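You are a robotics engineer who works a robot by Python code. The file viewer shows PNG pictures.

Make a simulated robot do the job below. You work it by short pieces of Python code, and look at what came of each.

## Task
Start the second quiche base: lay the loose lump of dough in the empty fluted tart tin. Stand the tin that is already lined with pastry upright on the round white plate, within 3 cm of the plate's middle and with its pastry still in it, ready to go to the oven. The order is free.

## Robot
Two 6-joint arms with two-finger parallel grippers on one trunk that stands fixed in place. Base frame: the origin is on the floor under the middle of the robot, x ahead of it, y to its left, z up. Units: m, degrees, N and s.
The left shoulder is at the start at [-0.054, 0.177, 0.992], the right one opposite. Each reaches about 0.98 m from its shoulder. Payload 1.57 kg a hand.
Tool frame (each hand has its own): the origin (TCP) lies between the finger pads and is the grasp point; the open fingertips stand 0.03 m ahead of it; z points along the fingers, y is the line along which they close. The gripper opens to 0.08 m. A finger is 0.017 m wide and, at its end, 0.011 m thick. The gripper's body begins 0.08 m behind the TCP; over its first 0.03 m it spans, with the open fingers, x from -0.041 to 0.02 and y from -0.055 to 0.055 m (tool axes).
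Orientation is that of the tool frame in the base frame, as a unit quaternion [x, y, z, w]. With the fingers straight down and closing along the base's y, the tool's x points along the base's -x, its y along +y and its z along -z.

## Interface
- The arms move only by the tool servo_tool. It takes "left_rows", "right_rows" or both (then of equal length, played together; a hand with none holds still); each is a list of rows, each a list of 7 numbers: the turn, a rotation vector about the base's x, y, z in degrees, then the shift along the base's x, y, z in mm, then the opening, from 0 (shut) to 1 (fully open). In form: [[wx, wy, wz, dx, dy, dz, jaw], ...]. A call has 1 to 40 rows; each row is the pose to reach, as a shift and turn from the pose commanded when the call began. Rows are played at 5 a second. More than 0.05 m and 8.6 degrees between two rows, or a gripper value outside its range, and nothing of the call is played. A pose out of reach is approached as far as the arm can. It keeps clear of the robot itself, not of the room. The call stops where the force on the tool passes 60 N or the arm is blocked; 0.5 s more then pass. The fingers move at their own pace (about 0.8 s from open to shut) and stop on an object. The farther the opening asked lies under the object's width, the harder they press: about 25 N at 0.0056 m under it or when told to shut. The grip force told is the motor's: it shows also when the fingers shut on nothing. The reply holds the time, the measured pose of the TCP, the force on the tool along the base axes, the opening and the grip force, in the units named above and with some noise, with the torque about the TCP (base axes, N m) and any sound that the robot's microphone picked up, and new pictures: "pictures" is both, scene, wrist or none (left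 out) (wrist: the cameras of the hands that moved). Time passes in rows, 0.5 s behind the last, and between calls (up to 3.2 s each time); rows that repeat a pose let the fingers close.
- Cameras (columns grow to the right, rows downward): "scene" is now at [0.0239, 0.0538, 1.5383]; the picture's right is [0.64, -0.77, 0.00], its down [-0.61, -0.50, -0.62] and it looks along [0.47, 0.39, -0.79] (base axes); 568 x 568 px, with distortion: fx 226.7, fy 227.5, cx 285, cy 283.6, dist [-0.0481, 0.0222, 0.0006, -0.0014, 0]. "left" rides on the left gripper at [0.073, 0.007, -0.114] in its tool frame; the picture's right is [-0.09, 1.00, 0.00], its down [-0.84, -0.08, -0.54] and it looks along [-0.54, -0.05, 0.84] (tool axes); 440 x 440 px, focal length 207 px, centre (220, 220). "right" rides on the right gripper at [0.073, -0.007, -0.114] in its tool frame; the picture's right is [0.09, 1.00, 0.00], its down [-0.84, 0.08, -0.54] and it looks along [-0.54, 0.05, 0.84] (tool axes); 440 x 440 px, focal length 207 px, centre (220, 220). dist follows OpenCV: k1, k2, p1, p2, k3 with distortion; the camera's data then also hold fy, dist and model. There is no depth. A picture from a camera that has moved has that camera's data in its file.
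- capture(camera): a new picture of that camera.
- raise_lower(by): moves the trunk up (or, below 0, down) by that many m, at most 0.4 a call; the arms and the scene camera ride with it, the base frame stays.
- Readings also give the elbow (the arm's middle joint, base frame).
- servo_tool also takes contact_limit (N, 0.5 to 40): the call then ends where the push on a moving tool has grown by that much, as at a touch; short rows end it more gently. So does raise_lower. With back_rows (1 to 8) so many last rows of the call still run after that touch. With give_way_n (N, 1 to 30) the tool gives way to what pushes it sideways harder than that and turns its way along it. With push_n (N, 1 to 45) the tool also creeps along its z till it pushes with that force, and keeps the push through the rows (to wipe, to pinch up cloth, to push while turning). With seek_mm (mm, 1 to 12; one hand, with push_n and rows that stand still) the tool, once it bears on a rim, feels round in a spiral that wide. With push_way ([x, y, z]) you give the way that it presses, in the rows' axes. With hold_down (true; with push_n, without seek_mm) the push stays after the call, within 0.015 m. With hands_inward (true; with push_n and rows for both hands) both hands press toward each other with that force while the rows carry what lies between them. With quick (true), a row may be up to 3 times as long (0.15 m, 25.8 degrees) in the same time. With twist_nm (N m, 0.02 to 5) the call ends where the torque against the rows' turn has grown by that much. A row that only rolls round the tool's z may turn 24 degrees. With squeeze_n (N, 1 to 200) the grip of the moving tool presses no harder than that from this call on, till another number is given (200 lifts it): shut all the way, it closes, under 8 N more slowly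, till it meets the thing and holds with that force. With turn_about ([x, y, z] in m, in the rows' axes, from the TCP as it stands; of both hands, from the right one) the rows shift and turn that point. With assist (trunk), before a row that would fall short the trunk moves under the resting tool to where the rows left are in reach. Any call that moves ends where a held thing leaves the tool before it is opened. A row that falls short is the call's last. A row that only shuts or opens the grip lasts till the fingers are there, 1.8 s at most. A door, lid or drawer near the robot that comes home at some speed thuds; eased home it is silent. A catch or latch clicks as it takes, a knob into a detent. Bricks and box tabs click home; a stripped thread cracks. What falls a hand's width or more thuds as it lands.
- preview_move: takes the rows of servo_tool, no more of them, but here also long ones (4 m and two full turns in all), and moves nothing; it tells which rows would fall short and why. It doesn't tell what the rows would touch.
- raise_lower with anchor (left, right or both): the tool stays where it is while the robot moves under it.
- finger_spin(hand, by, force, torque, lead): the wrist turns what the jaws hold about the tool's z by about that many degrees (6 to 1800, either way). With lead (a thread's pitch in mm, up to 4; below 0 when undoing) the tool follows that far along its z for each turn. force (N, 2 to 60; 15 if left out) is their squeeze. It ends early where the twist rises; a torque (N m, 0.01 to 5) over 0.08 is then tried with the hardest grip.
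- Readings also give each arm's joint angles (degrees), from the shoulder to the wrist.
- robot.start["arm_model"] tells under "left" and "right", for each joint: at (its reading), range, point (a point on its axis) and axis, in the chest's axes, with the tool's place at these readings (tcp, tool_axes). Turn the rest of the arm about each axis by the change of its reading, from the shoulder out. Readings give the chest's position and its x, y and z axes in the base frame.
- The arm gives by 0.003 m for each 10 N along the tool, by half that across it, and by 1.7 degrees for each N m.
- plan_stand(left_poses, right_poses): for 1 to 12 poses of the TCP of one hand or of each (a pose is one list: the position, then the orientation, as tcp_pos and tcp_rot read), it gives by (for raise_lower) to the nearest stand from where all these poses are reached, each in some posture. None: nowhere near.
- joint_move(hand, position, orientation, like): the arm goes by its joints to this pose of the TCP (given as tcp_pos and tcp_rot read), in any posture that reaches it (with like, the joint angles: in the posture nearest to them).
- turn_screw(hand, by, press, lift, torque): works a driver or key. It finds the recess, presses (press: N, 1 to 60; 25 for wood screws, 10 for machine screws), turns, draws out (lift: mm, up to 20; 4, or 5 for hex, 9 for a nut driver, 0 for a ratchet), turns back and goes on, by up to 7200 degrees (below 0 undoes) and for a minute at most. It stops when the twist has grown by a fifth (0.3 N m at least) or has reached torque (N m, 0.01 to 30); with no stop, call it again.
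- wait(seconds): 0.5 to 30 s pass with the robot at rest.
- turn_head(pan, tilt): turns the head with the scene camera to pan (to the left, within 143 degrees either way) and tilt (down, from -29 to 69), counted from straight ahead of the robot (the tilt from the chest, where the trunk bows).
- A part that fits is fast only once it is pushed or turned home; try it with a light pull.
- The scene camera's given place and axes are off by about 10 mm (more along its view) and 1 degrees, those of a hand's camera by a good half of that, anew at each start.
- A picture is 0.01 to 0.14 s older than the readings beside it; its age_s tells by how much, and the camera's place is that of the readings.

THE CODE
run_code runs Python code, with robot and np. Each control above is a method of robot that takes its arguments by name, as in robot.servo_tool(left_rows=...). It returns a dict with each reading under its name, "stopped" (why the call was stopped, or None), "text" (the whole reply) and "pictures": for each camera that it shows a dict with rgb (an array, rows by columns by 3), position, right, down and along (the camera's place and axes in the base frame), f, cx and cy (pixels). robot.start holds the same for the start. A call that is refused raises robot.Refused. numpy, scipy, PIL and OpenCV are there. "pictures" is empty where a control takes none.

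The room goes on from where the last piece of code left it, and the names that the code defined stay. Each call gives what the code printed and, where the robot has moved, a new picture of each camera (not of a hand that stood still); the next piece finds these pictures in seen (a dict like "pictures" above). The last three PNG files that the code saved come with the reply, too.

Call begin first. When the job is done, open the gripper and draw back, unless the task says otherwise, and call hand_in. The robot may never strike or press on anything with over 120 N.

Request:
begin()

```text
The code runs in /workdir/runs/start0.
clock: 0.0
left_tcp_pos: [0.2626, 0.3782, 1.0983]
left_tcp_rot: [0.0, 1.0, 0.0, -0.001]
left_contact_force: [0.5, 0.5, -0.6]
left_wrist_torque: [0.02, 0.0, 0.02]
left_grip_width: 0.0799
left_grasp_force: 0.0
left_joint angles: [36.9, -13.4, 0.0, 83.9, 4.9, 83.5, -37.2]
left_elbow: [-0.0689, 0.1302, 1.3349]
right_tcp_pos: [0.3458, 0.0584, 1.194]
right_tcp_rot: [0.0, 1.0, 0.0, 0.0]
right_contact_force: [-0.2, -0.2, -1.1]
right_wrist_torque: [-0.01, -0.01, 0.03]
right_grip_width: 0.0798
right_grasp_force: 0.0
right_joint angles: [-35.2, 3.6, 0.0, 65.6, -4.7, 83.3, 35.4]
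right_elbow: [0.0099, -0.1624, 1.3305]
trunk travel left (down, up): [-0.275, 0.053]
chest position: [-0.0839, 0.0004, 0.9958]
chest axes: [[0.9899, 0.0, -0.1418], [0.0, 1.0, 0.0], [0.1418, 0.0, 0.9899]]
head pan, tilt: [39.6, 52.0]
at 0 s; pictures: scene, right, left
```

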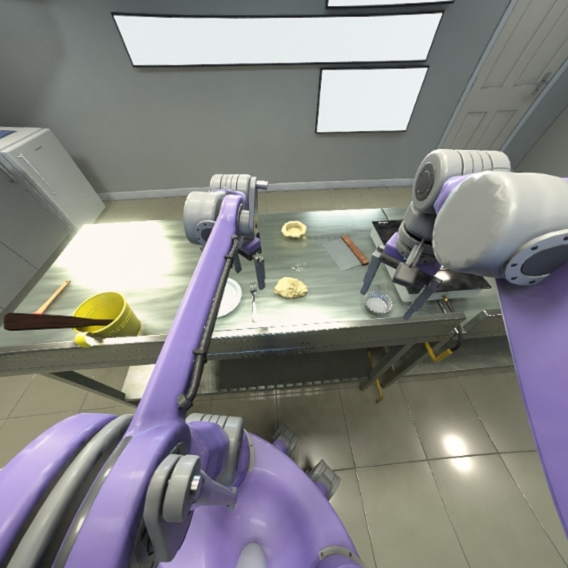

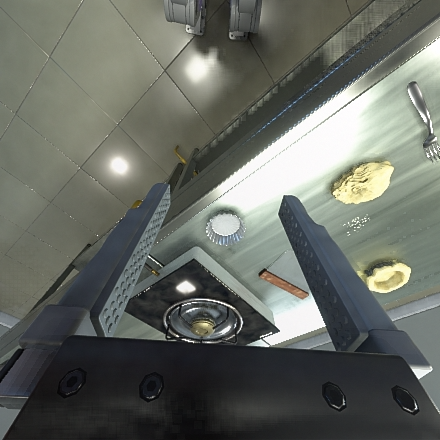

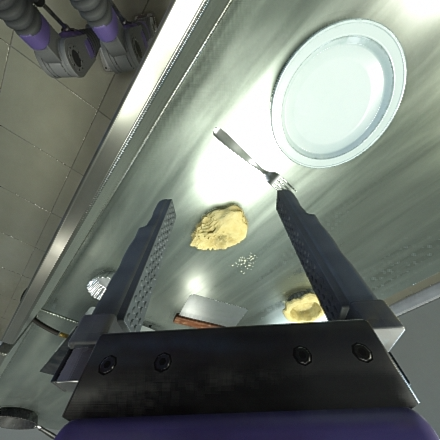

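```python
import numpy as np, cv2
from PIL import Image
from scipy.spatial.transform import Rotation as R
P0=robot.start['pictures']
for k,p in P0.items():
    print(k,{a:(b if a!='rgb' else b.shape) for a,b in p.items()})
print(robot.start.keys())
print(robot.start['arm_model'])
def ray(p,u,v):
    f=p['f']; fy=p.get('fy',f) or f
    if p.get('dist') is not None:
        K=np.array([[f,0,p['cx']],[0,fy,p['cy']],[0,0,1.]])
        x,y=cv2.undistortPoints(np.array([[[u,v]]],float),K,np.array(p['dist'],float))[0,0]
    else:
        x=(u-p['cx'])/f;y=(v-p['cy'])/fy
    d=np.array(p['along'])+x*np.array(p['right'])+y*np.array(p['down'])
    return np.array(p['position']),d/np.linalg.norm(d)
def proj(p,X):
    X=np.atleast_2d(X)-np.array(p['position'])
    c=np.stack([X@np.array(p['right']),X@np.array(p['down']),X@np.array(p['along'])],1)
    f=p['f']; fy=p.get('fy',f) or f
    K=np.array([[f,0,p['cx']],[0,fy,p['cy']],[0,0,1.]])
    d=np.array(p['dist'],float) if p.get('dist') is not None else np.zeros(5)
    return cv2.projectPoints(c,np.zeros(3),np.zeros(3),K,d)[0][:,0]
def onz(p,u,v,z):
    o,d=ray(p,u,v); return o+d*(z-o[2])/d[2]
def tri(obs):
    A=np.zeros((3,3));b=np.zeros(3);rs=[]
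    for p,u,v in obs:
        o,d=ray(p,u,v);M=np.eye(3)-np.outer(d,d);A+=M;b+=M@o;rs.append((o,M))
    X=np.linalg.solve(A,b)
    return X,[round(float(np.linalg.norm(M@(X-o))),4) for o,M in rs]
def crop(p,name,box=None,s=3):
    im=Image.fromarray(np.asarray(p['rgb']).astype(np.uint8))
    if box: im=im.crop(box)
    im.resize((int(im.width*s),int(im.height*s)),Image.BICUBIC).save(name)
crop(P0['scene'],'a.png',(180,180,500,360),4)
crop(P0['right'],'b.png',(140,60,440,360),3.5)
crop(P0['left'],'c.png',(60,0,440,360),3)
S,Rr,L=P0['scene'],P0['right'],P0['left']
print('dough',tri([(S,291,288),(Rr,362,182),(L,220,229)]))
print('lined',tri([(S,294,229),(Rr,386,276),(L,304,306)]))
print('empty',tri([(S,378,303),(Rr,226,228),(L,101,287)]))
print('fork end',tri([(S,254,321),(Rr,412,84),(L,215,130)]))
```

```text
scene {'position': array([0.0239, 0.0538, 1.5383]), 'right': array([ 0.6372, -0.7707,  0.    ]), 'down': array([-0.6076, -0.5024, -0.6152]), 'along': array([ 0.4741,  0.392 , -0.7884]), 'f': 226.7, 'cx': 285.0, 'cy': 283.6, 'fy': 227.5, 'dist': array([-0.0481,  0.0222,  0.0006, -0.0014,  0.    ]), 'model': 'radial', 'age_s': 0.047, 'rgb': (568, 568, 3)}
right {'position': array([0.2721, 0.0525, 1.3088]), 'right': array([-9.200e-02,  9.957e-01, -3.000e-04]), 'down': array([0.8378, 0.0776, 0.5406]), 'along': array([ 0.5383,  0.0495, -0.8413]), 'f': 206.9, 'cx': 220.0, 'cy': 220.0, 'age_s': 0.017, 'rgb': (440, 440, 3)}
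left {'position': array([0.1924, 0.3862, 1.2121]), 'right': array([9.300e-02, 9.957e-01, 5.000e-04]), 'down': array([ 0.8361, -0.0784,  0.543 ]), 'along': array([ 0.5407, -0.0501, -0.8398]), 'f': 206.9, 'cx': 220.0, 'cy': 220.0, 'age_s': 0.021, 'rgb': (440, 440, 3)}
dict_keys(['stopped', 'text', 'clock', 'left_tcp_pos', 'left_tcp_rot', 'left_contact_force', 'left_wrist_torque', 'left_grip_width', 'left_grasp_force', 'left_joint angles', 'left_elbow', 'right_tcp_pos', 'right_tcp_rot', 'right_contact_force', 'right_wrist_torque', 'right_grip_width', 'right_grasp_force', 'right_joint angles', 'right_elbow', 'trunk travel left (down, up)', 'chest position', 'chest axes', 'head pan, tilt', 'pictures', 'arm_model'])
{'left': {'at': [36.95, -13.41, 0.0, 83.94, 4.92, 83.49, -37.22], 'range': [[-129.0, 129.0], [-52.0, 84.0], [0.0, 0.0], [28.0, 167.0], [-164.0, 164.0], [-115.0, 115.0], [-172.0, 172.0]], 'point': [[0.03, 0.1766, -0.1619], [0.03, 0.1766, 0.0], [0.0109, 0.1622, 0.1002], [-0.0336, 0.1287, 0.3338], [0.2182, 0.3181, 0.3673], [0.2981, 0.3782, 0.3673], [0.3073, 0.3782, 0.3029]], 'axis': [[0.0, 0.0, 1.0], [0.0, 0.0, 0.0], [0.0, 0.0, 0.0], [0.0, 0.0, 0.0], [-0.7992, -0.6011, 0.0], [-0.5989, 0.7962, -0.0858], [-0.1418, 0.0, 0.9899]], 'slides': [False, False, False, False, False, False, False], 'tcp': [0.3293, 0.3782, 0.1495], 'tool_axes': [[-0.9899, -0.0001, -0.1418], [-0.0001, 1.0, 0.0], [0.1418, 0.0, -0.9899]]}, 'right': {'at': [-35.16, 3.59, 0.0, 65.61, -4.72, 83.34, 35.43], 'range': [[-129.0, 129.0], [-52.0, 84.0], [0.0, 0.0], [28.0, 167.0], [-164.0, 164.0], [-115.0, 115.0], [-172.0, 172.0]], 'point': [[0.03, -0.1766, -0.1619], [0.03, -0.1766, 0.0], [0.0353, -0.1728, 0.1028], [0.0476, -0.1642, 0.3425], [0.2835, 0.002, 0.4734], [0.3652, 0.0596, 0.4733], [0.3744, 0.0596, 0.409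]], 'axis': [[0.0, 0.0, -1.0], [0.0, 0.0, 0.0], [0.0, 0.0, 0.0], [0.0, 0.0, 0.0], [0.8176, 0.5759, 0.0], [-0.5739, 0.8148, -0.0823], [0.1419, 0.0, -0.9899]], 'slides': [False, False, False, False, False, False, False], 'tcp': [0.3964, 0.0596, 0.2556], 'tool_axes': [[-0.9899, 0.0, -0.1419], [0.0, 1.0, 0.0], [0.1419, 0.0, -0.9899]]}}
dough (array([0.41432836, 0.36002204, 0.89324529]), [0.0133, 0.0081, 0.0061])
lined (array([0.66776982, 0.54593594, 0.90222128]), [0.0109, 0.0094, 0.0062])
empty (array([0.54673819, 0.0842    , 0.90316843]), [0.0089, 0.0097, 0.0012])
fork end (array([0.23996803, 0.37055528, 0.88405119]), [0.0112, 0.0077, 0.0066])
at 0 s; pictures: a.png, b.png, c.png
```

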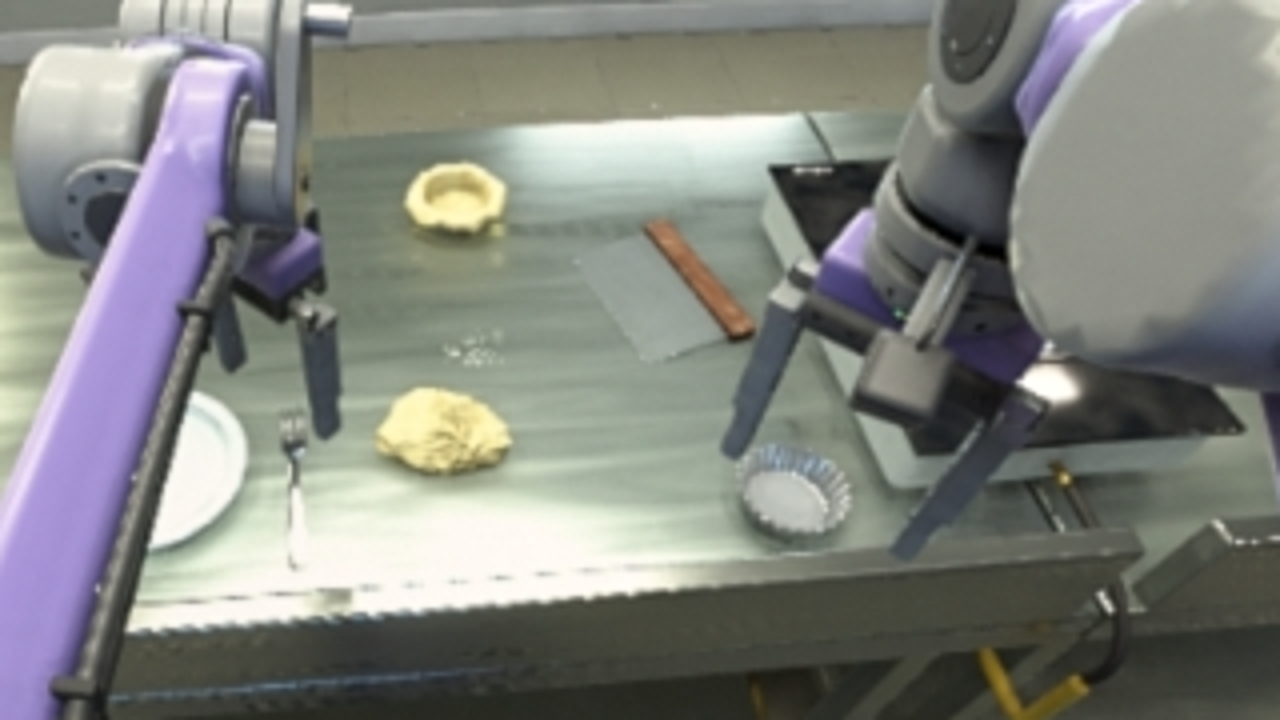

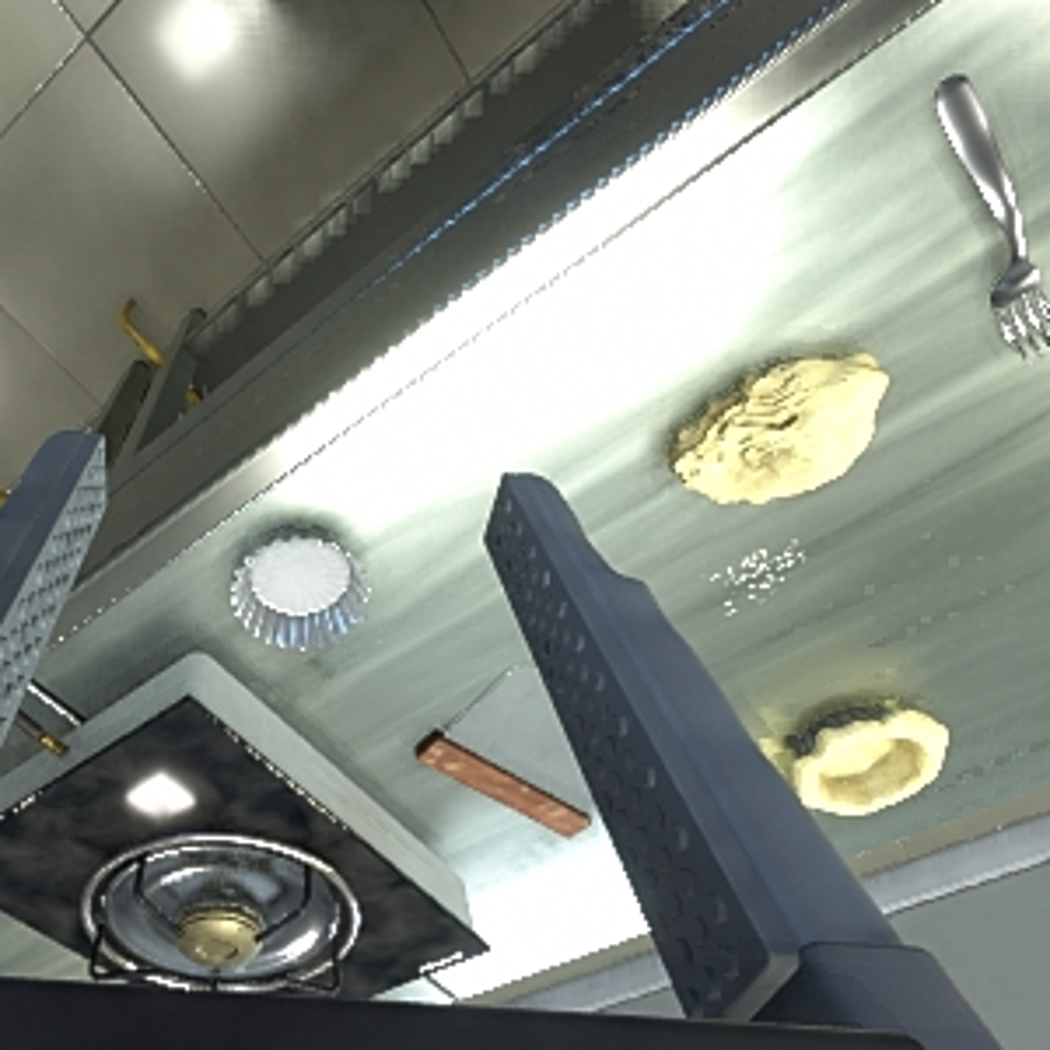

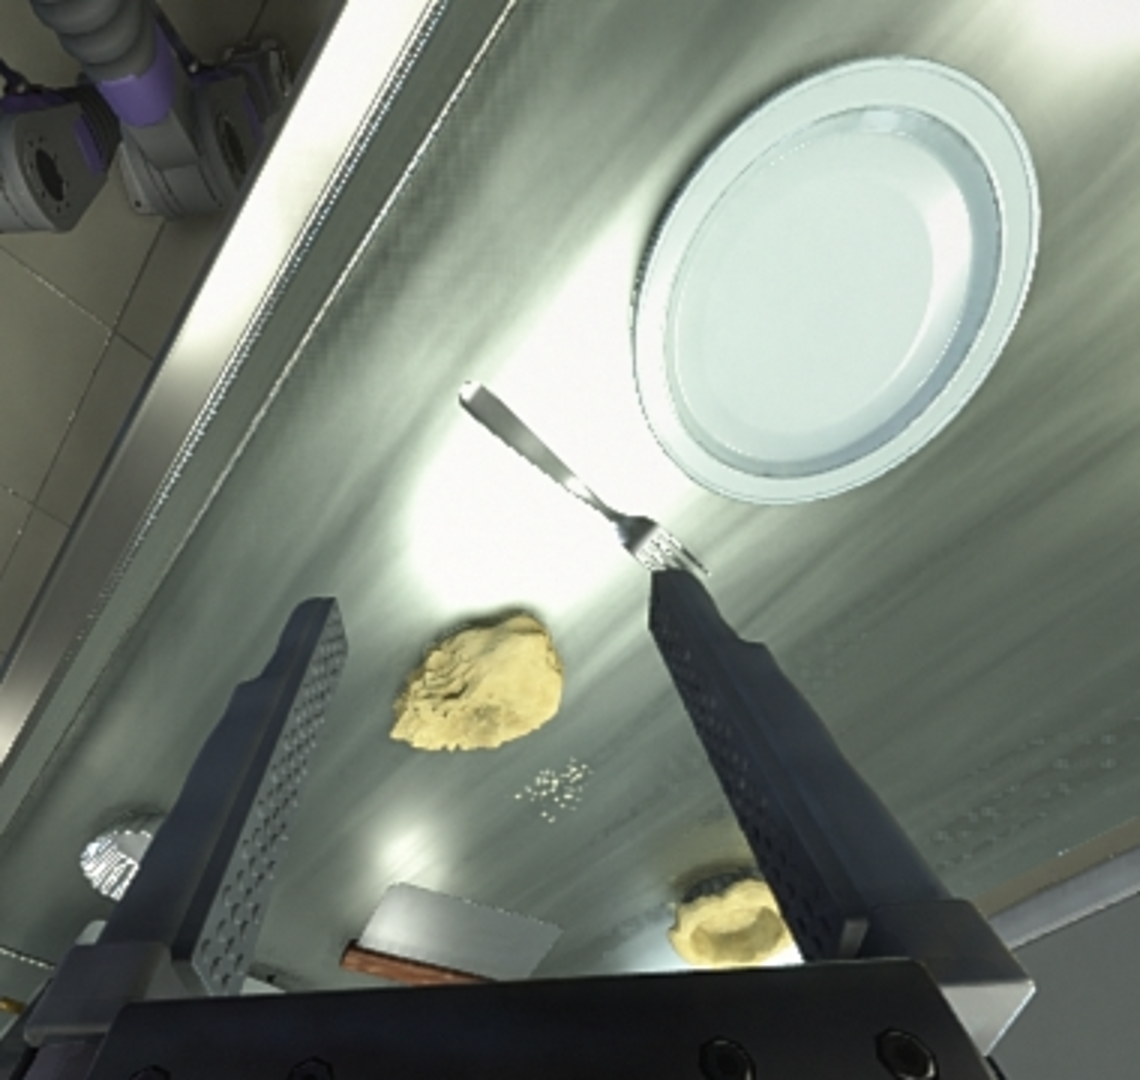

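```python
def ortho(p,z,cx,cy,half,n=800,name=None,grid=0.05):
    # picture: up = +x, left = +y
    g=np.linspace(half,-half,n)
    X,Y=np.meshgrid(cx+g,cy+g,indexing='ij')
    pts=np.stack([X.ravel(),Y.ravel(),np.full(X.size,z)],1)
    D=pts-np.array(p['position'])
    c=np.stack([D@np.array(p['right']),D@np.array(p['down']),D@np.array(p['along'])],1)
    x=c[:,0]/c[:,2];y=c[:,1]/c[:,2]
    if p.get('dist') is not None:
        k1,k2,p1,p2,k3=p['dist'];r2=x*x+y*y;s=1+k1*r2+k2*r2*r2
        x,y=x*s+2*p1*x*y+p2*(r2+2*x*x),y*s+p1*(r2+2*y*y)+2*p2*x*y
    u=(x*p['f']+p['cx']);v=(y*(p.get('fy') or p['f'])+p['cy'])
    u[c[:,2]<=0]=-1
    im=cv2.remap(np.asarray(p['rgb']).astype(np.uint8),u.reshape(n,n).astype(np.float32),v.reshape(n,n).astype(np.float32),cv2.INTER_CUBIC)
    im=np.ascontiguousarray(im)
    if grid:
        ov=im.copy()
        for a in np.arange(np.ceil((cx-half)/grid)*grid,cx+half,grid):
            r=int(round((cx+half-a)/(2*half)*(n-1)));cv2.line(ov,(0,r),(n,r),(255,0,0),1);cv2.putText(im,'%.2f'%a,(2,r-2),0,0.4,(255,0,0),1);cv2.putText(ov,'%.2f'%a,(2,r-2),0,0.4,(255,0,0),1)
        for a in np.arange(np.ceil((cy-half)/grid)*grid,cy+half,grid):
            r=int(round((cy+half-a)/(2*half)*(n-1)));cv2.line(ov,(r,0),(r,n),(255,0,0),1);cv2.putText(im,'%.2f'%a,(r+2,12),0,0.4,(255,0,0),1);cv2.putText(ov,'%.2f'%a,(r+2,12),0,0.4,(255,0,0),1)
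        im=cv2.addWeighted(im,0.65,ov,0.35,0)
    if name: Image.fromarray(im).save(name)
    return im
ortho(S,0.89,0.45,0.36,0.42,900,'a.png');ortho(Rr,0.89,0.45,0.36,0.42,900,'b.png');ortho(L,0.89,0.45,0.36,0.42,900,'c.png')
```

```text
at 0 s; pictures: a.png, b.png, c.png
```

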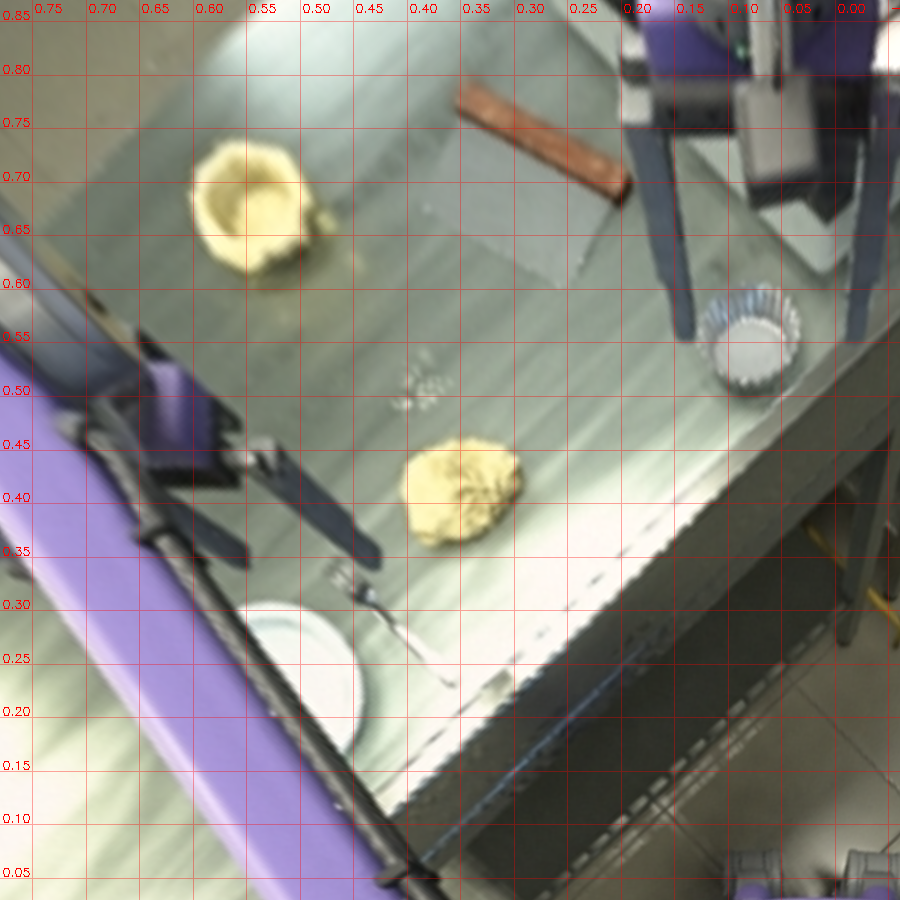

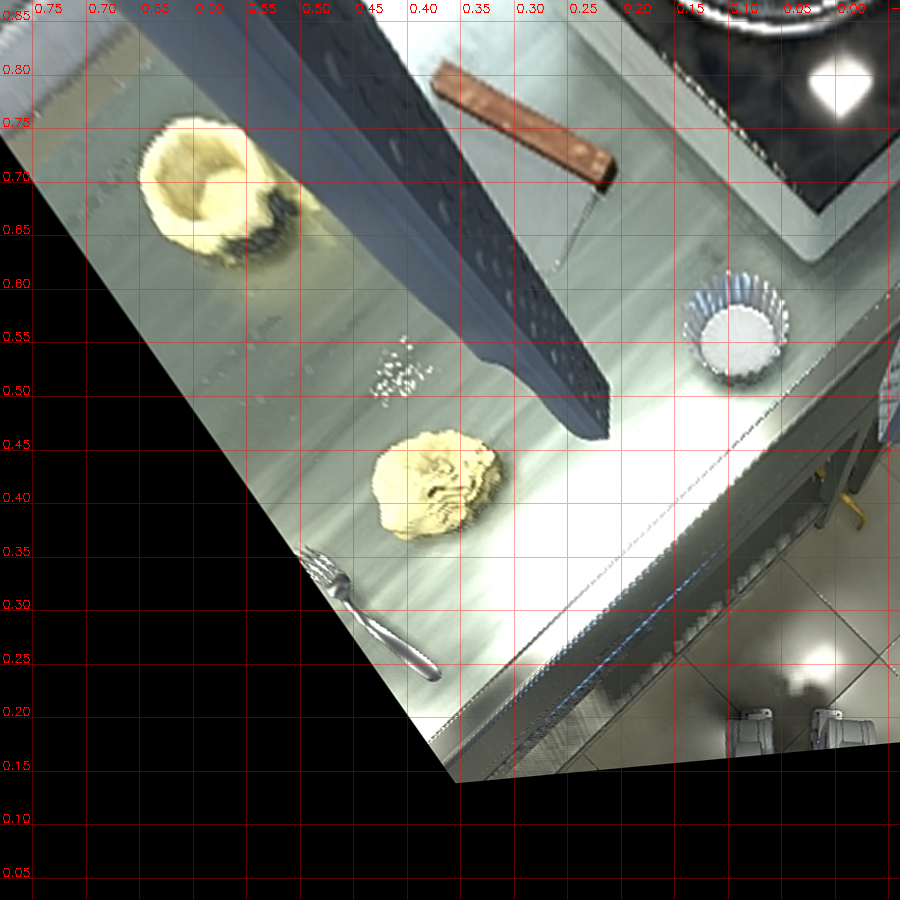

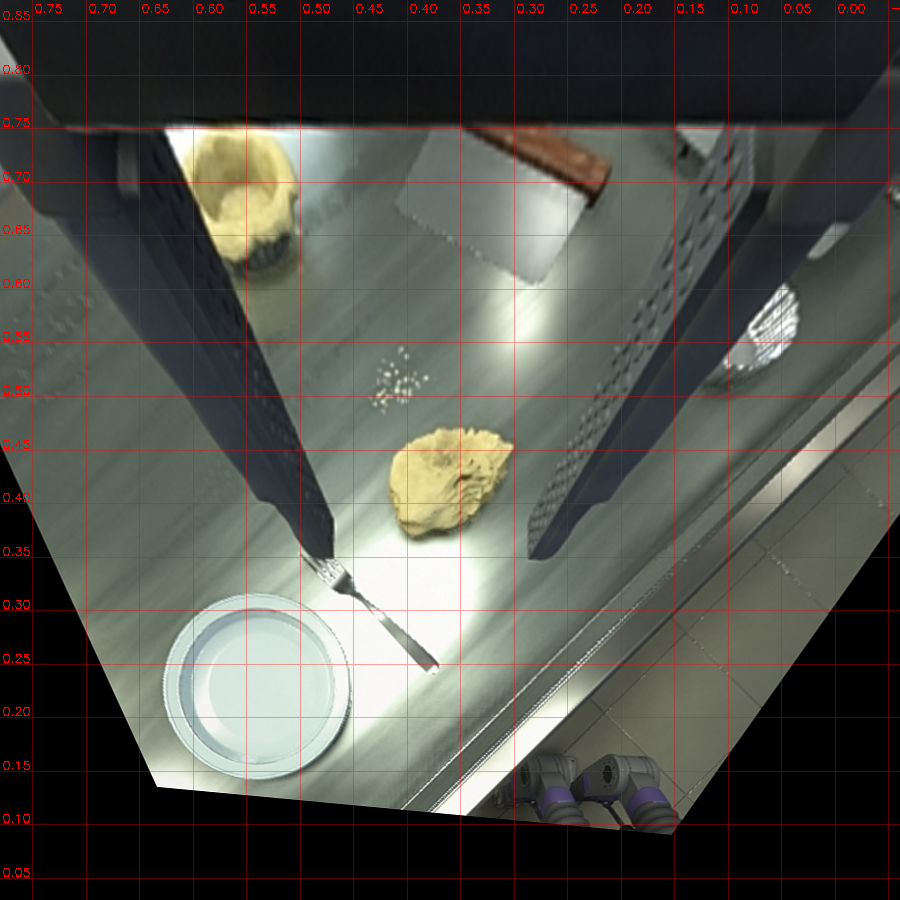

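```python
st=dict(robot.start)
def upd(r):
    global st
    for k,v in r.items():
        if k!='pictures': st[k]=v
    return r
def pose(h): return np.array(st[h+'_tcp_pos'],float),R.from_quat(st[h+'_tcp_rot'])
RD=R.from_quat([0,1,0,0])
def down(yaw=0,pitch=0,roll=0):
    # yaw about z; pitch>0 : fingers point forward (along yawed +x)
    return R.from_euler('z',yaw,degrees=True)*R.from_euler('y',-pitch,degrees=True)*R.from_euler('x',roll,degrees=True)*RD
jaw={'left':1.0,'right':1.0}
def mkrows(h,pos,rot=None,j=None,step=0.025,astep=6,hold=0,ease=True):
    p,q=pose(h)
    dp=np.array(pos,float)-p if pos is not None else np.zeros(3)
    w=(rot*q.inv()).as_rotvec(degrees=True) if rot is not None else np.zeros(3)
    k=1.5 if ease else 1
    n=int(max(1,np.ceil(k*np.linalg.norm(dp)/step),np.ceil(k*np.linalg.norm(w)/astep)))
    n=min(n,40-hold)
    j=jaw[h] if j is None else j
    rows=[]
    for i in range(1,n+1):
        s=i/n
        if ease: s=3*s*s-2*s**3
        rows.append([*(w*s),*(dp*s*1000),j])
    rows+= [rows[-1]]*hold
    return [[float(x) for x in r] for r in rows]
def brief(r,h):
    print(h,'t',r['clock'],'stop',r['stopped'],'pos',r[h+'_tcp_pos'],'rot',r[h+'_tcp_rot'],'F',r[h+'_contact_force'],'T',r[h+'_wrist_torque'],'w',r[h+'_grip_width'],'g',r[h+'_grasp_force'],'J',r[h+'_joint angles'])
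    for l in r['text'].split('\n'):
        if not any(l.startswith(a) for a in ('left_','right_','clock','trunk','chest','head')): print('   ',l)
def move(h,pos,rot=None,j=None,step=0.025,astep=6,hold=0,ease=True,**kw):
    rows=mkrows(h,pos,rot,j,step,astep,hold,ease)
    if j is not None: jaw[h]=j
    r=upd(robot.servo_tool(**{h+'_rows':rows},**kw)); brief(r,h); return r
def prev(h,pos,rot=None):
    print(robot.preview_move(**{h+'_rows':mkrows(h,pos,rot)})['text'])
def cap(c):
    r=robot.capture(camera=c); return r['pictures'][c]
V={}
prev('left',[0.38,0.37,1.03],down(0))
move('left',[0.38,0.37,1.03],down(0),hold=2)
V['d1']=cap('left')
crop(V['d1'],'a.png',None,2)
```

```text
every row is in reach
left t 2.4 stop None pos [0.3804, 0.3716, 1.0297] rot [0.0, 1.0, 0.0, -0.001] F [0.4, 0.7, -0.4] T [-0.02, -0.02, -0.03] w 0.0799 g 0.1 J [26.3, 4.0, 0.0, 94.8, 3.6, 82.7, -26.5]
    left joints allow a turn about the tool's z of: [140.0, -190.0]
at 2 s; pictures: scene, left, a.png
```

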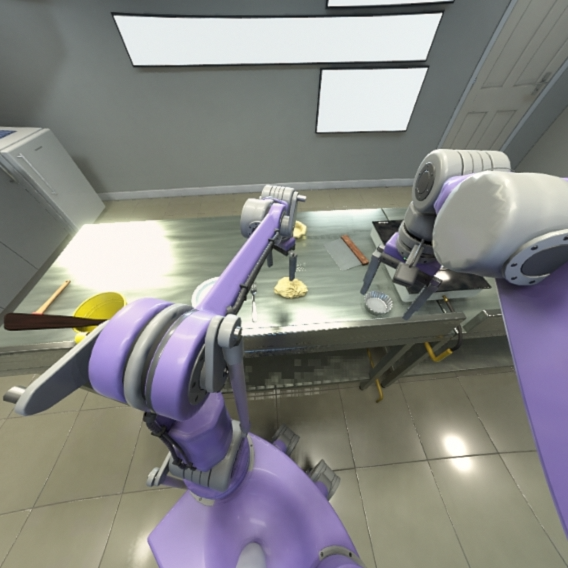

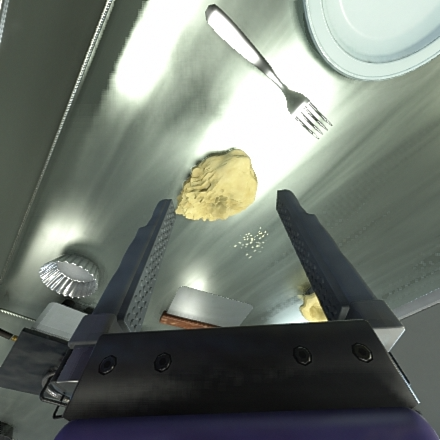

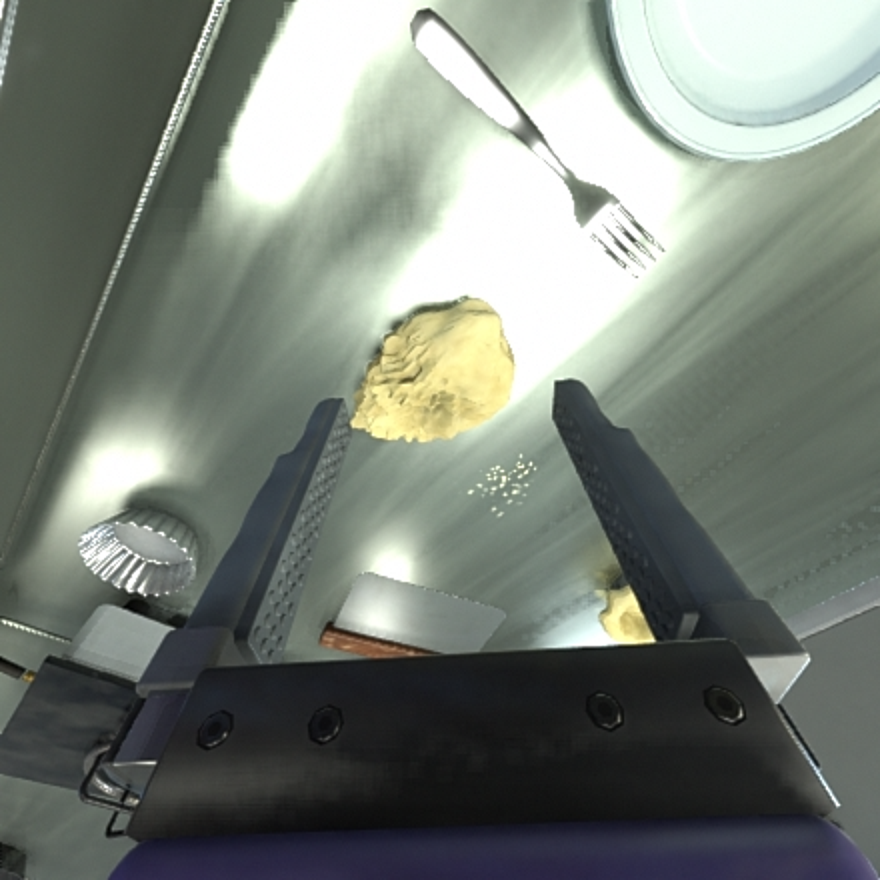

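```python
prev('right',[0.30,-0.22,1.19],down(0))
move('right',[0.30,-0.22,1.19],down(0),step=0.035)
move('left',[0.48,0.365,1.01],down(0),hold=2);V['d2']=cap('left')
move('left',[0.43,0.39,1.01],down(60),hold=2);V['d3']=cap('left')
move('left',[0.43,0.34,1.01],down(-50),hold=2);V['d4']=cap('left')
crop(V['d2'],'a.png',None,2);crop(V['d3'],'b.png',None,2);crop(V['d4'],'c.png',None,2)
```

```text
every row is in reach
right t 5.2 stop None pos [0.2989, -0.2194, 1.19] rot [0.0, 1.0, 0.0, 0.0] F [0.2, 0.4, -0.1] T [0.02, 0.04, 0.01] w 0.0798 g 0.1 J [8.5, -15.9, 0.0, 65.1, 1.3, 81.9, -8.6]
    right joints allow a turn about the tool's z of: [180.0, -160.0]
left t 7.1 stop None pos [0.4811, 0.3633, 1.0086] rot [0.0, 1.0, 0.0, -0.001] F [0.1, 0.4, -0.4] T [0.0, 0.0, 0.03] w 0.0799 g 0.1 J [20.5, 19.4, 0.0, 92.4, 2.9, 82.4, -20.7]
    left joints allow a turn about the tool's z of: [150.0, -190.0]
left t 10.8 stop None pos [0.4293, 0.3897, 1.0121] rot [-0.501, 0.865, 0.0, 0.004] F [-1.1, 0.6, 0.4] T [0.0, 0.0, 0.01] w 0.0799 g 0.1 J [25.6, 13.0, 0.0, 95.3, 3.5, 82.4, 34.2]
    left joints allow a turn about the tool's z of: [200.0, -130.0]
left t 16.9 stop None pos [0.4293, 0.3401, 1.0073] rot [0.424, 0.906, 0.005, 0.0] F [-0.2, 1.0, -0.5] T [-0.03, -0.01, -0.02] w 0.0799 g 0.0 J [20.0, 9.9, 0.0, 96.6, 2.5, 82.0, -70.3]
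    left joints allow a turn about the tool's z of: [100.0, -240.0]
at 17 s; pictures: scene, right, left, a.png, b.png, c.png
```

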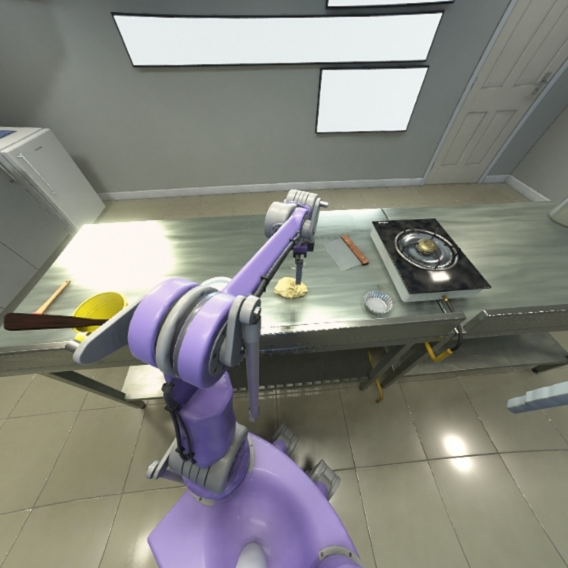

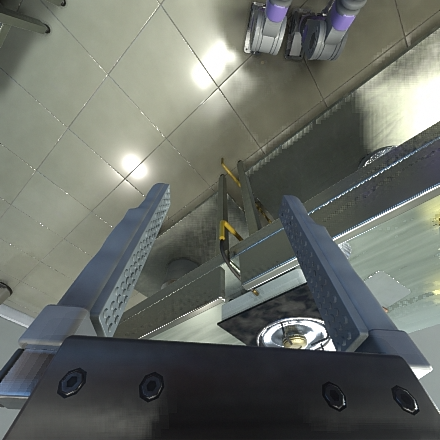

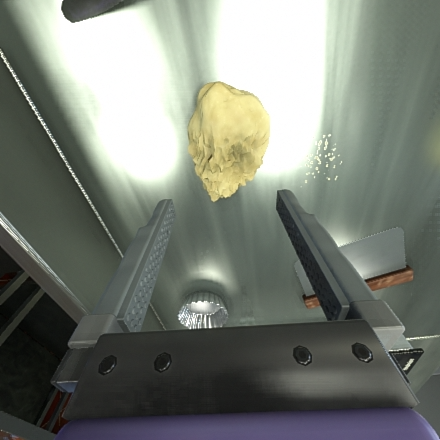

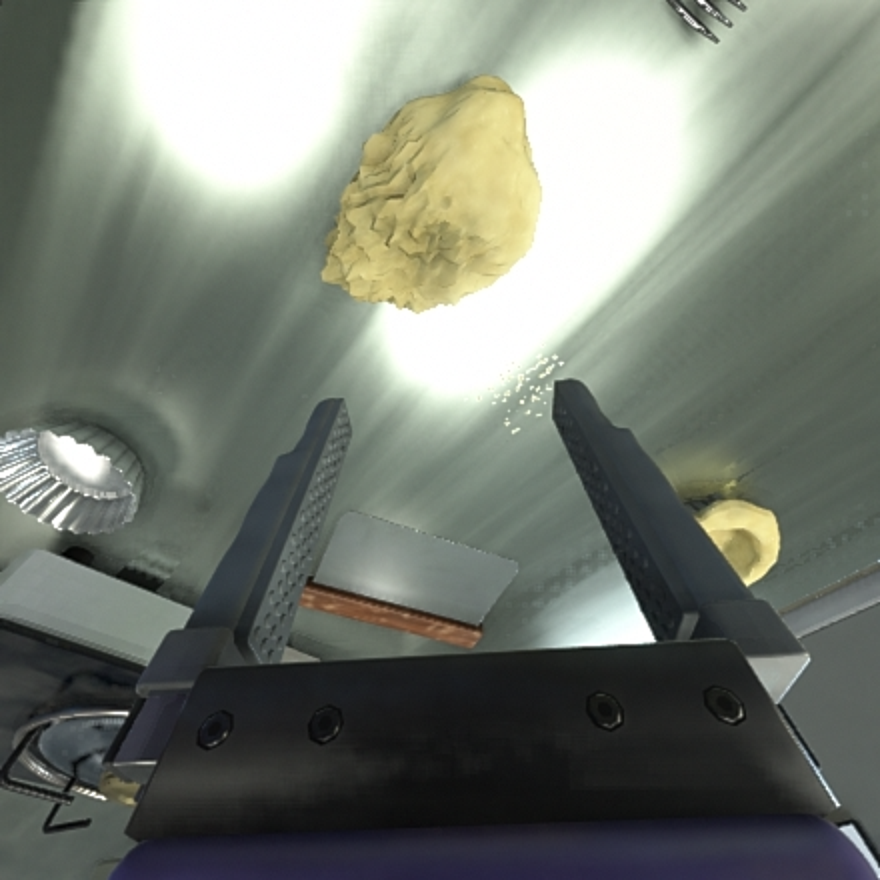

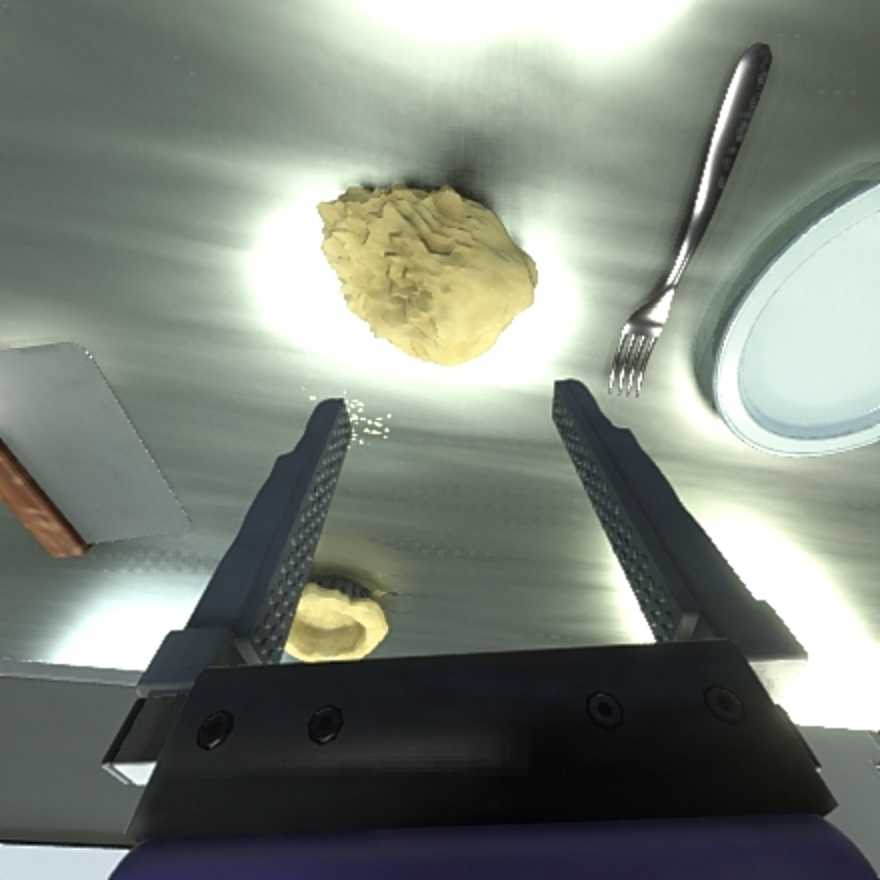

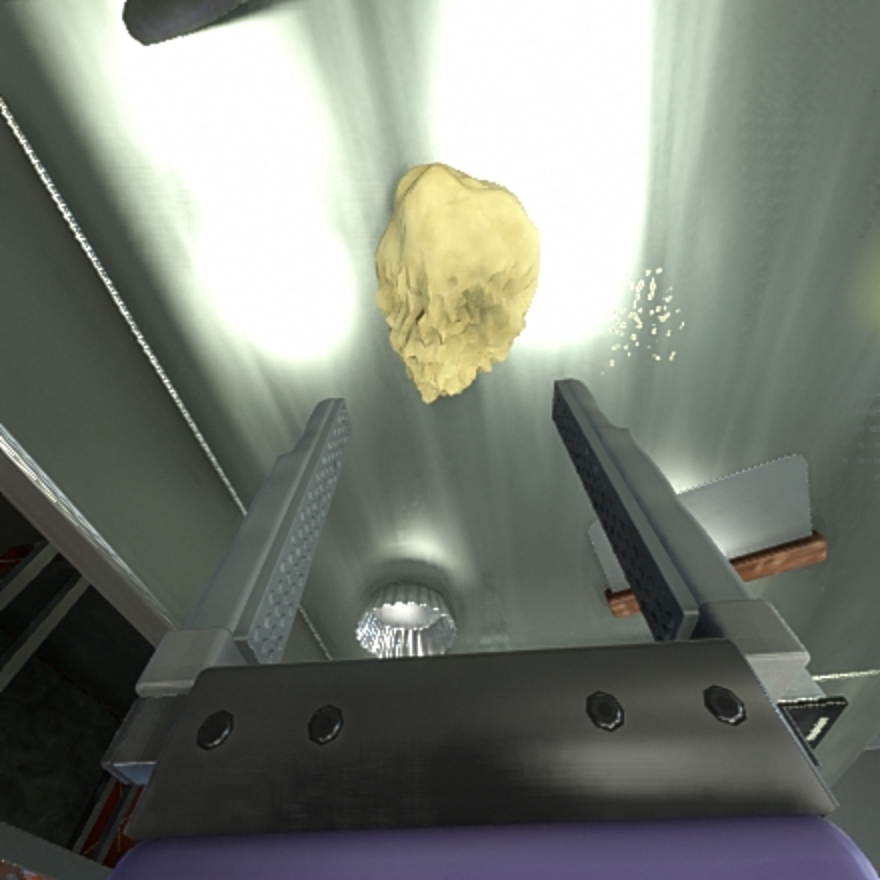

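```python
V['d0']=L
prev('left',[0.56,0.085,1.04],down(-50))
move('left',[0.50,0.22,1.06],down(-50));V['e0']=cap('left')
move('left',[0.565,0.07,1.04],down(-50),hold=2);V['e1']=cap('left')
move('left',[0.56,0.10,1.04],down(10),hold=2);V['e2']=cap('left')
crop(V['e0'],'a.png',None,2);crop(V['e1'],'b.png',None,2);crop(V['e2'],'c.png',None,2)
```

```text
every row is in reach
left t 19.1 stop None pos [0.5006, 0.2199, 1.0606] rot [0.423, 0.906, -0.001, 0.001] F [-0.8, 0.7, 0.0] T [-0.01, -0.03, -0.01] w 0.0799 g 0.1 J [4.9, 16.2, 0.0, 83.7, 0.9, 81.8, -55.1]
    left joints allow a turn about the tool's z of: [110.0, -220.0]
left t 21.6 stop None pos [0.5639, 0.0692, 1.044] rot [0.423, 0.906, -0.001, 0.001] F [0.9, -0.5, 0.3] T [0.0, 0.01, -0.02] w 0.0799 g 0.0 J [-10.5, 30.1, 0.0, 79.2, -1.3, 81.9, -39.5]
    left joints allow a turn about the tool's z of: [130.0, -210.0]
left t 25.3 stop None pos [0.5606, 0.1003, 1.0369] rot [-0.089, 0.996, -0.002, -0.002] F [-0.2, 0.0, -0.3] T [0.01, 0.01, -0.01] w 0.0799 g 0.1 J [-7.4, 28.6, 0.0, 81.3, -0.7, 82.0, 17.5]
    left joints allow a turn about the tool's z of: [190.0, -150.0]
at 25 s; pictures: scene, left, a.png, b.png, c.png
```

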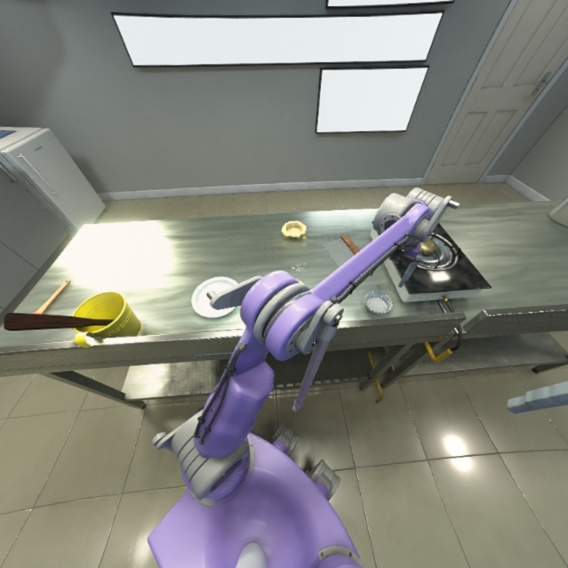

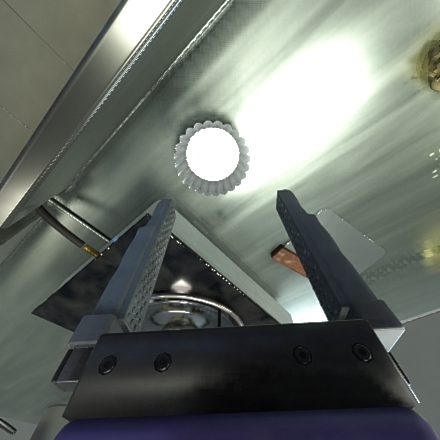

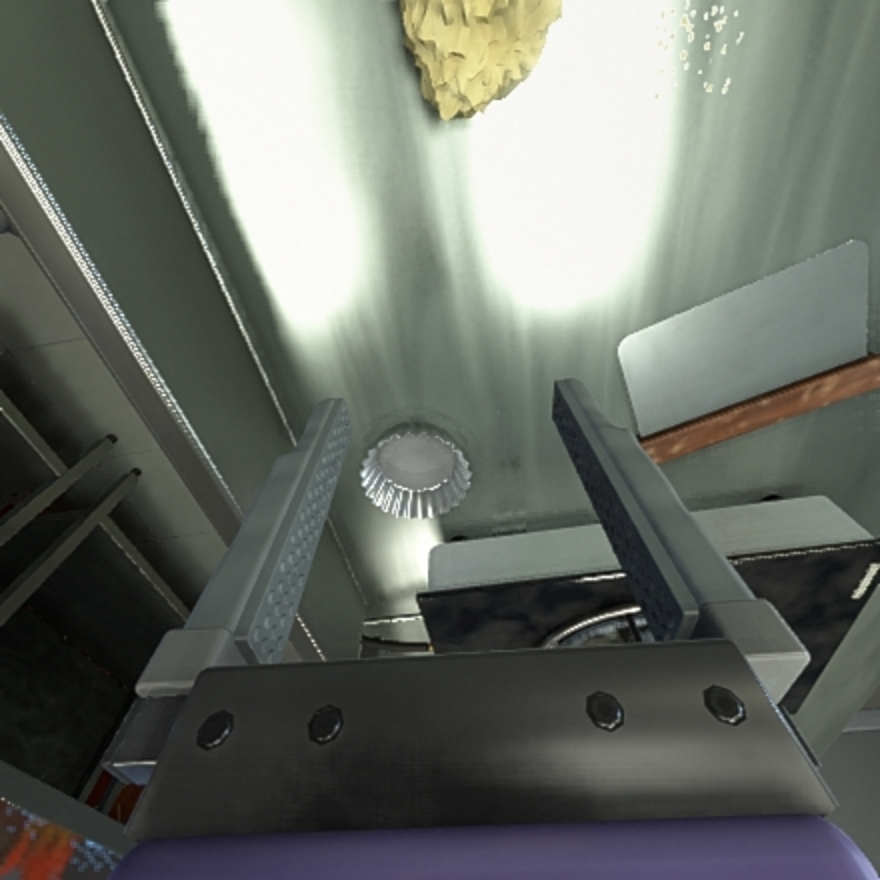

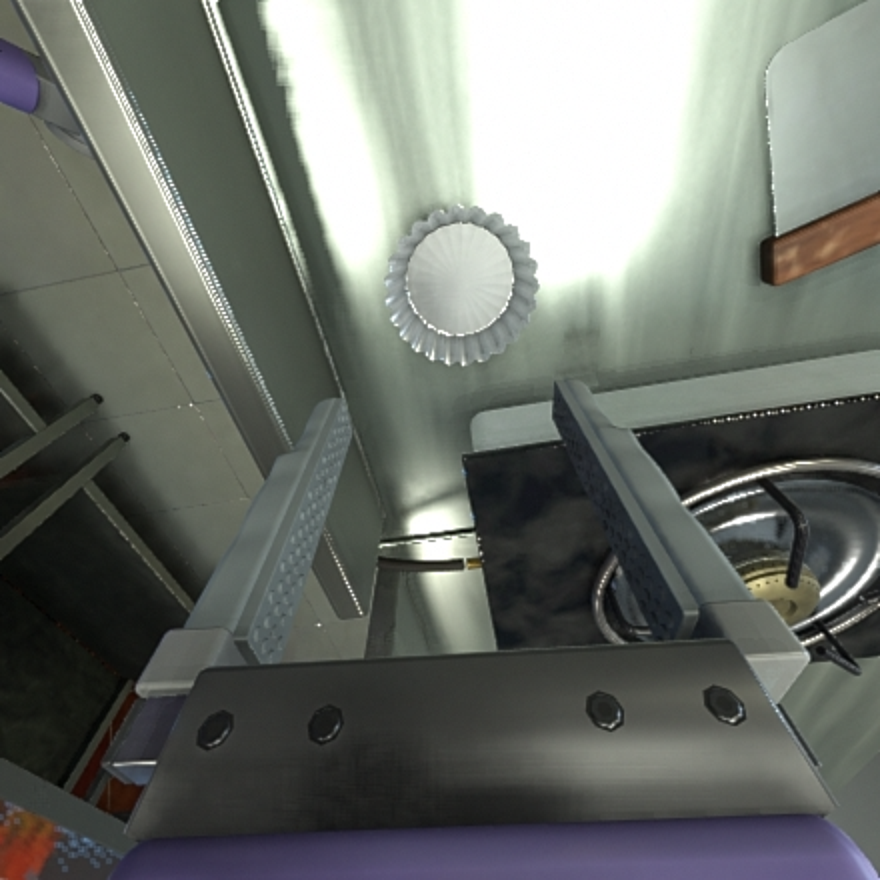

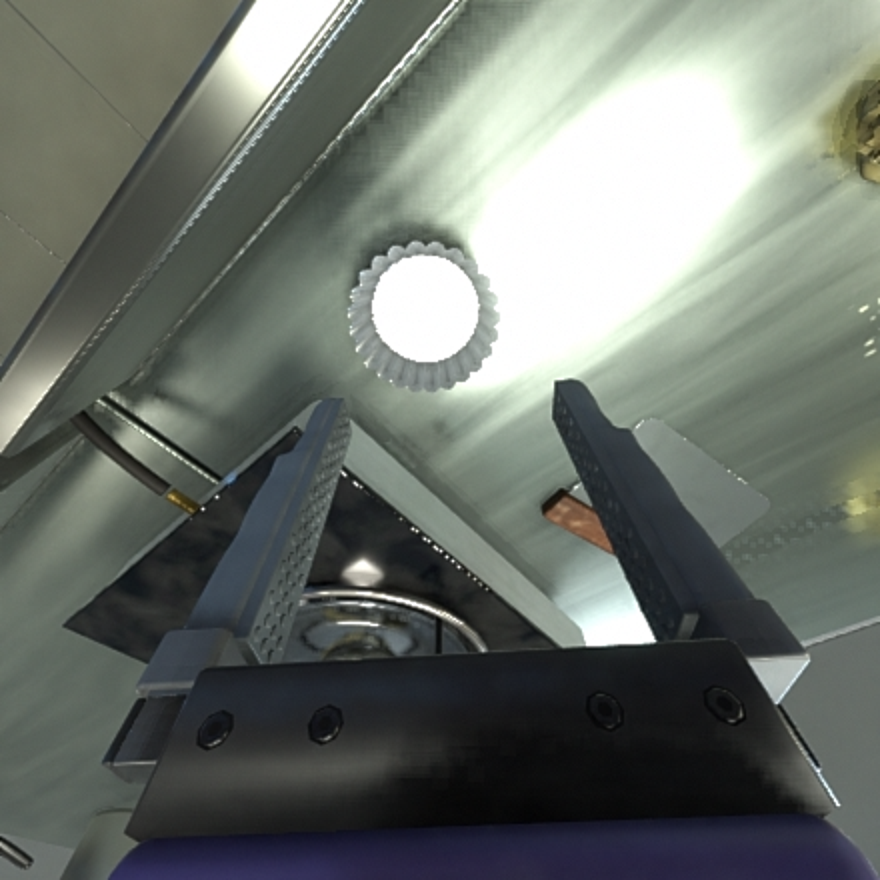

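```python
move('left',[0.56,0.42,1.04],down(25),step=0.03,hold=2);V['l0']=cap('left')
prev('left',[0.665,0.545,1.03],down(25))
prev('left',[0.665,0.545,0.92],down(25))
prev('left',[0.70,0.58,0.92],down(40))
print(robot.plan_stand(left_poses=[[0.665,0.545,0.92,*down(25).as_quat()],[0.665,0.545,1.03,*down(25).as_quat()]])['text'])
crop(V['l0'],'a.png',None,2)
```

```text
left t 29.0 stop None pos [0.5603, 0.4228, 1.039] rot [-0.216, 0.976, -0.002, 0.003] F [-0.3, -1.3, -0.5] T [-0.02, 0.01, 0.0] w 0.0799 g 0.1 J [23.3, 38.6, 0.0, 74.7, 3.4, 82.4, 1.4]
    left joints allow a turn about the tool's z of: [170.0, -170.0]
left hand would fall short: row 4, 5, 6, 7, 8, 9, 10 (row 4: the arm is stretched; short by 0.016 m and 0.0 degrees; no clear posture reaches the last pose from here; with assist the robot looks for a place from which the rows are in reach)
left hand would fall short: row 6, 7, 8, 9, 10, 11, 12, 13 (row 6: the arm is stretched; short by 0.014 m and 0.0 degrees; no clear posture reaches the last pose from here; with assist the robot looks for a place from which the rows are in reach)
left hand would fall short: row 6, 7, 8, 9, 10, 11, 12, 13, 14, 15 (row 6: the arm is stretched; short by 0.023 m and 1.0 degrees; no clear posture reaches the last pose from here; with assist the robot looks for a place from which the rows are in reach)
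by: None
at 29 s; pictures: scene, left, a.png
```

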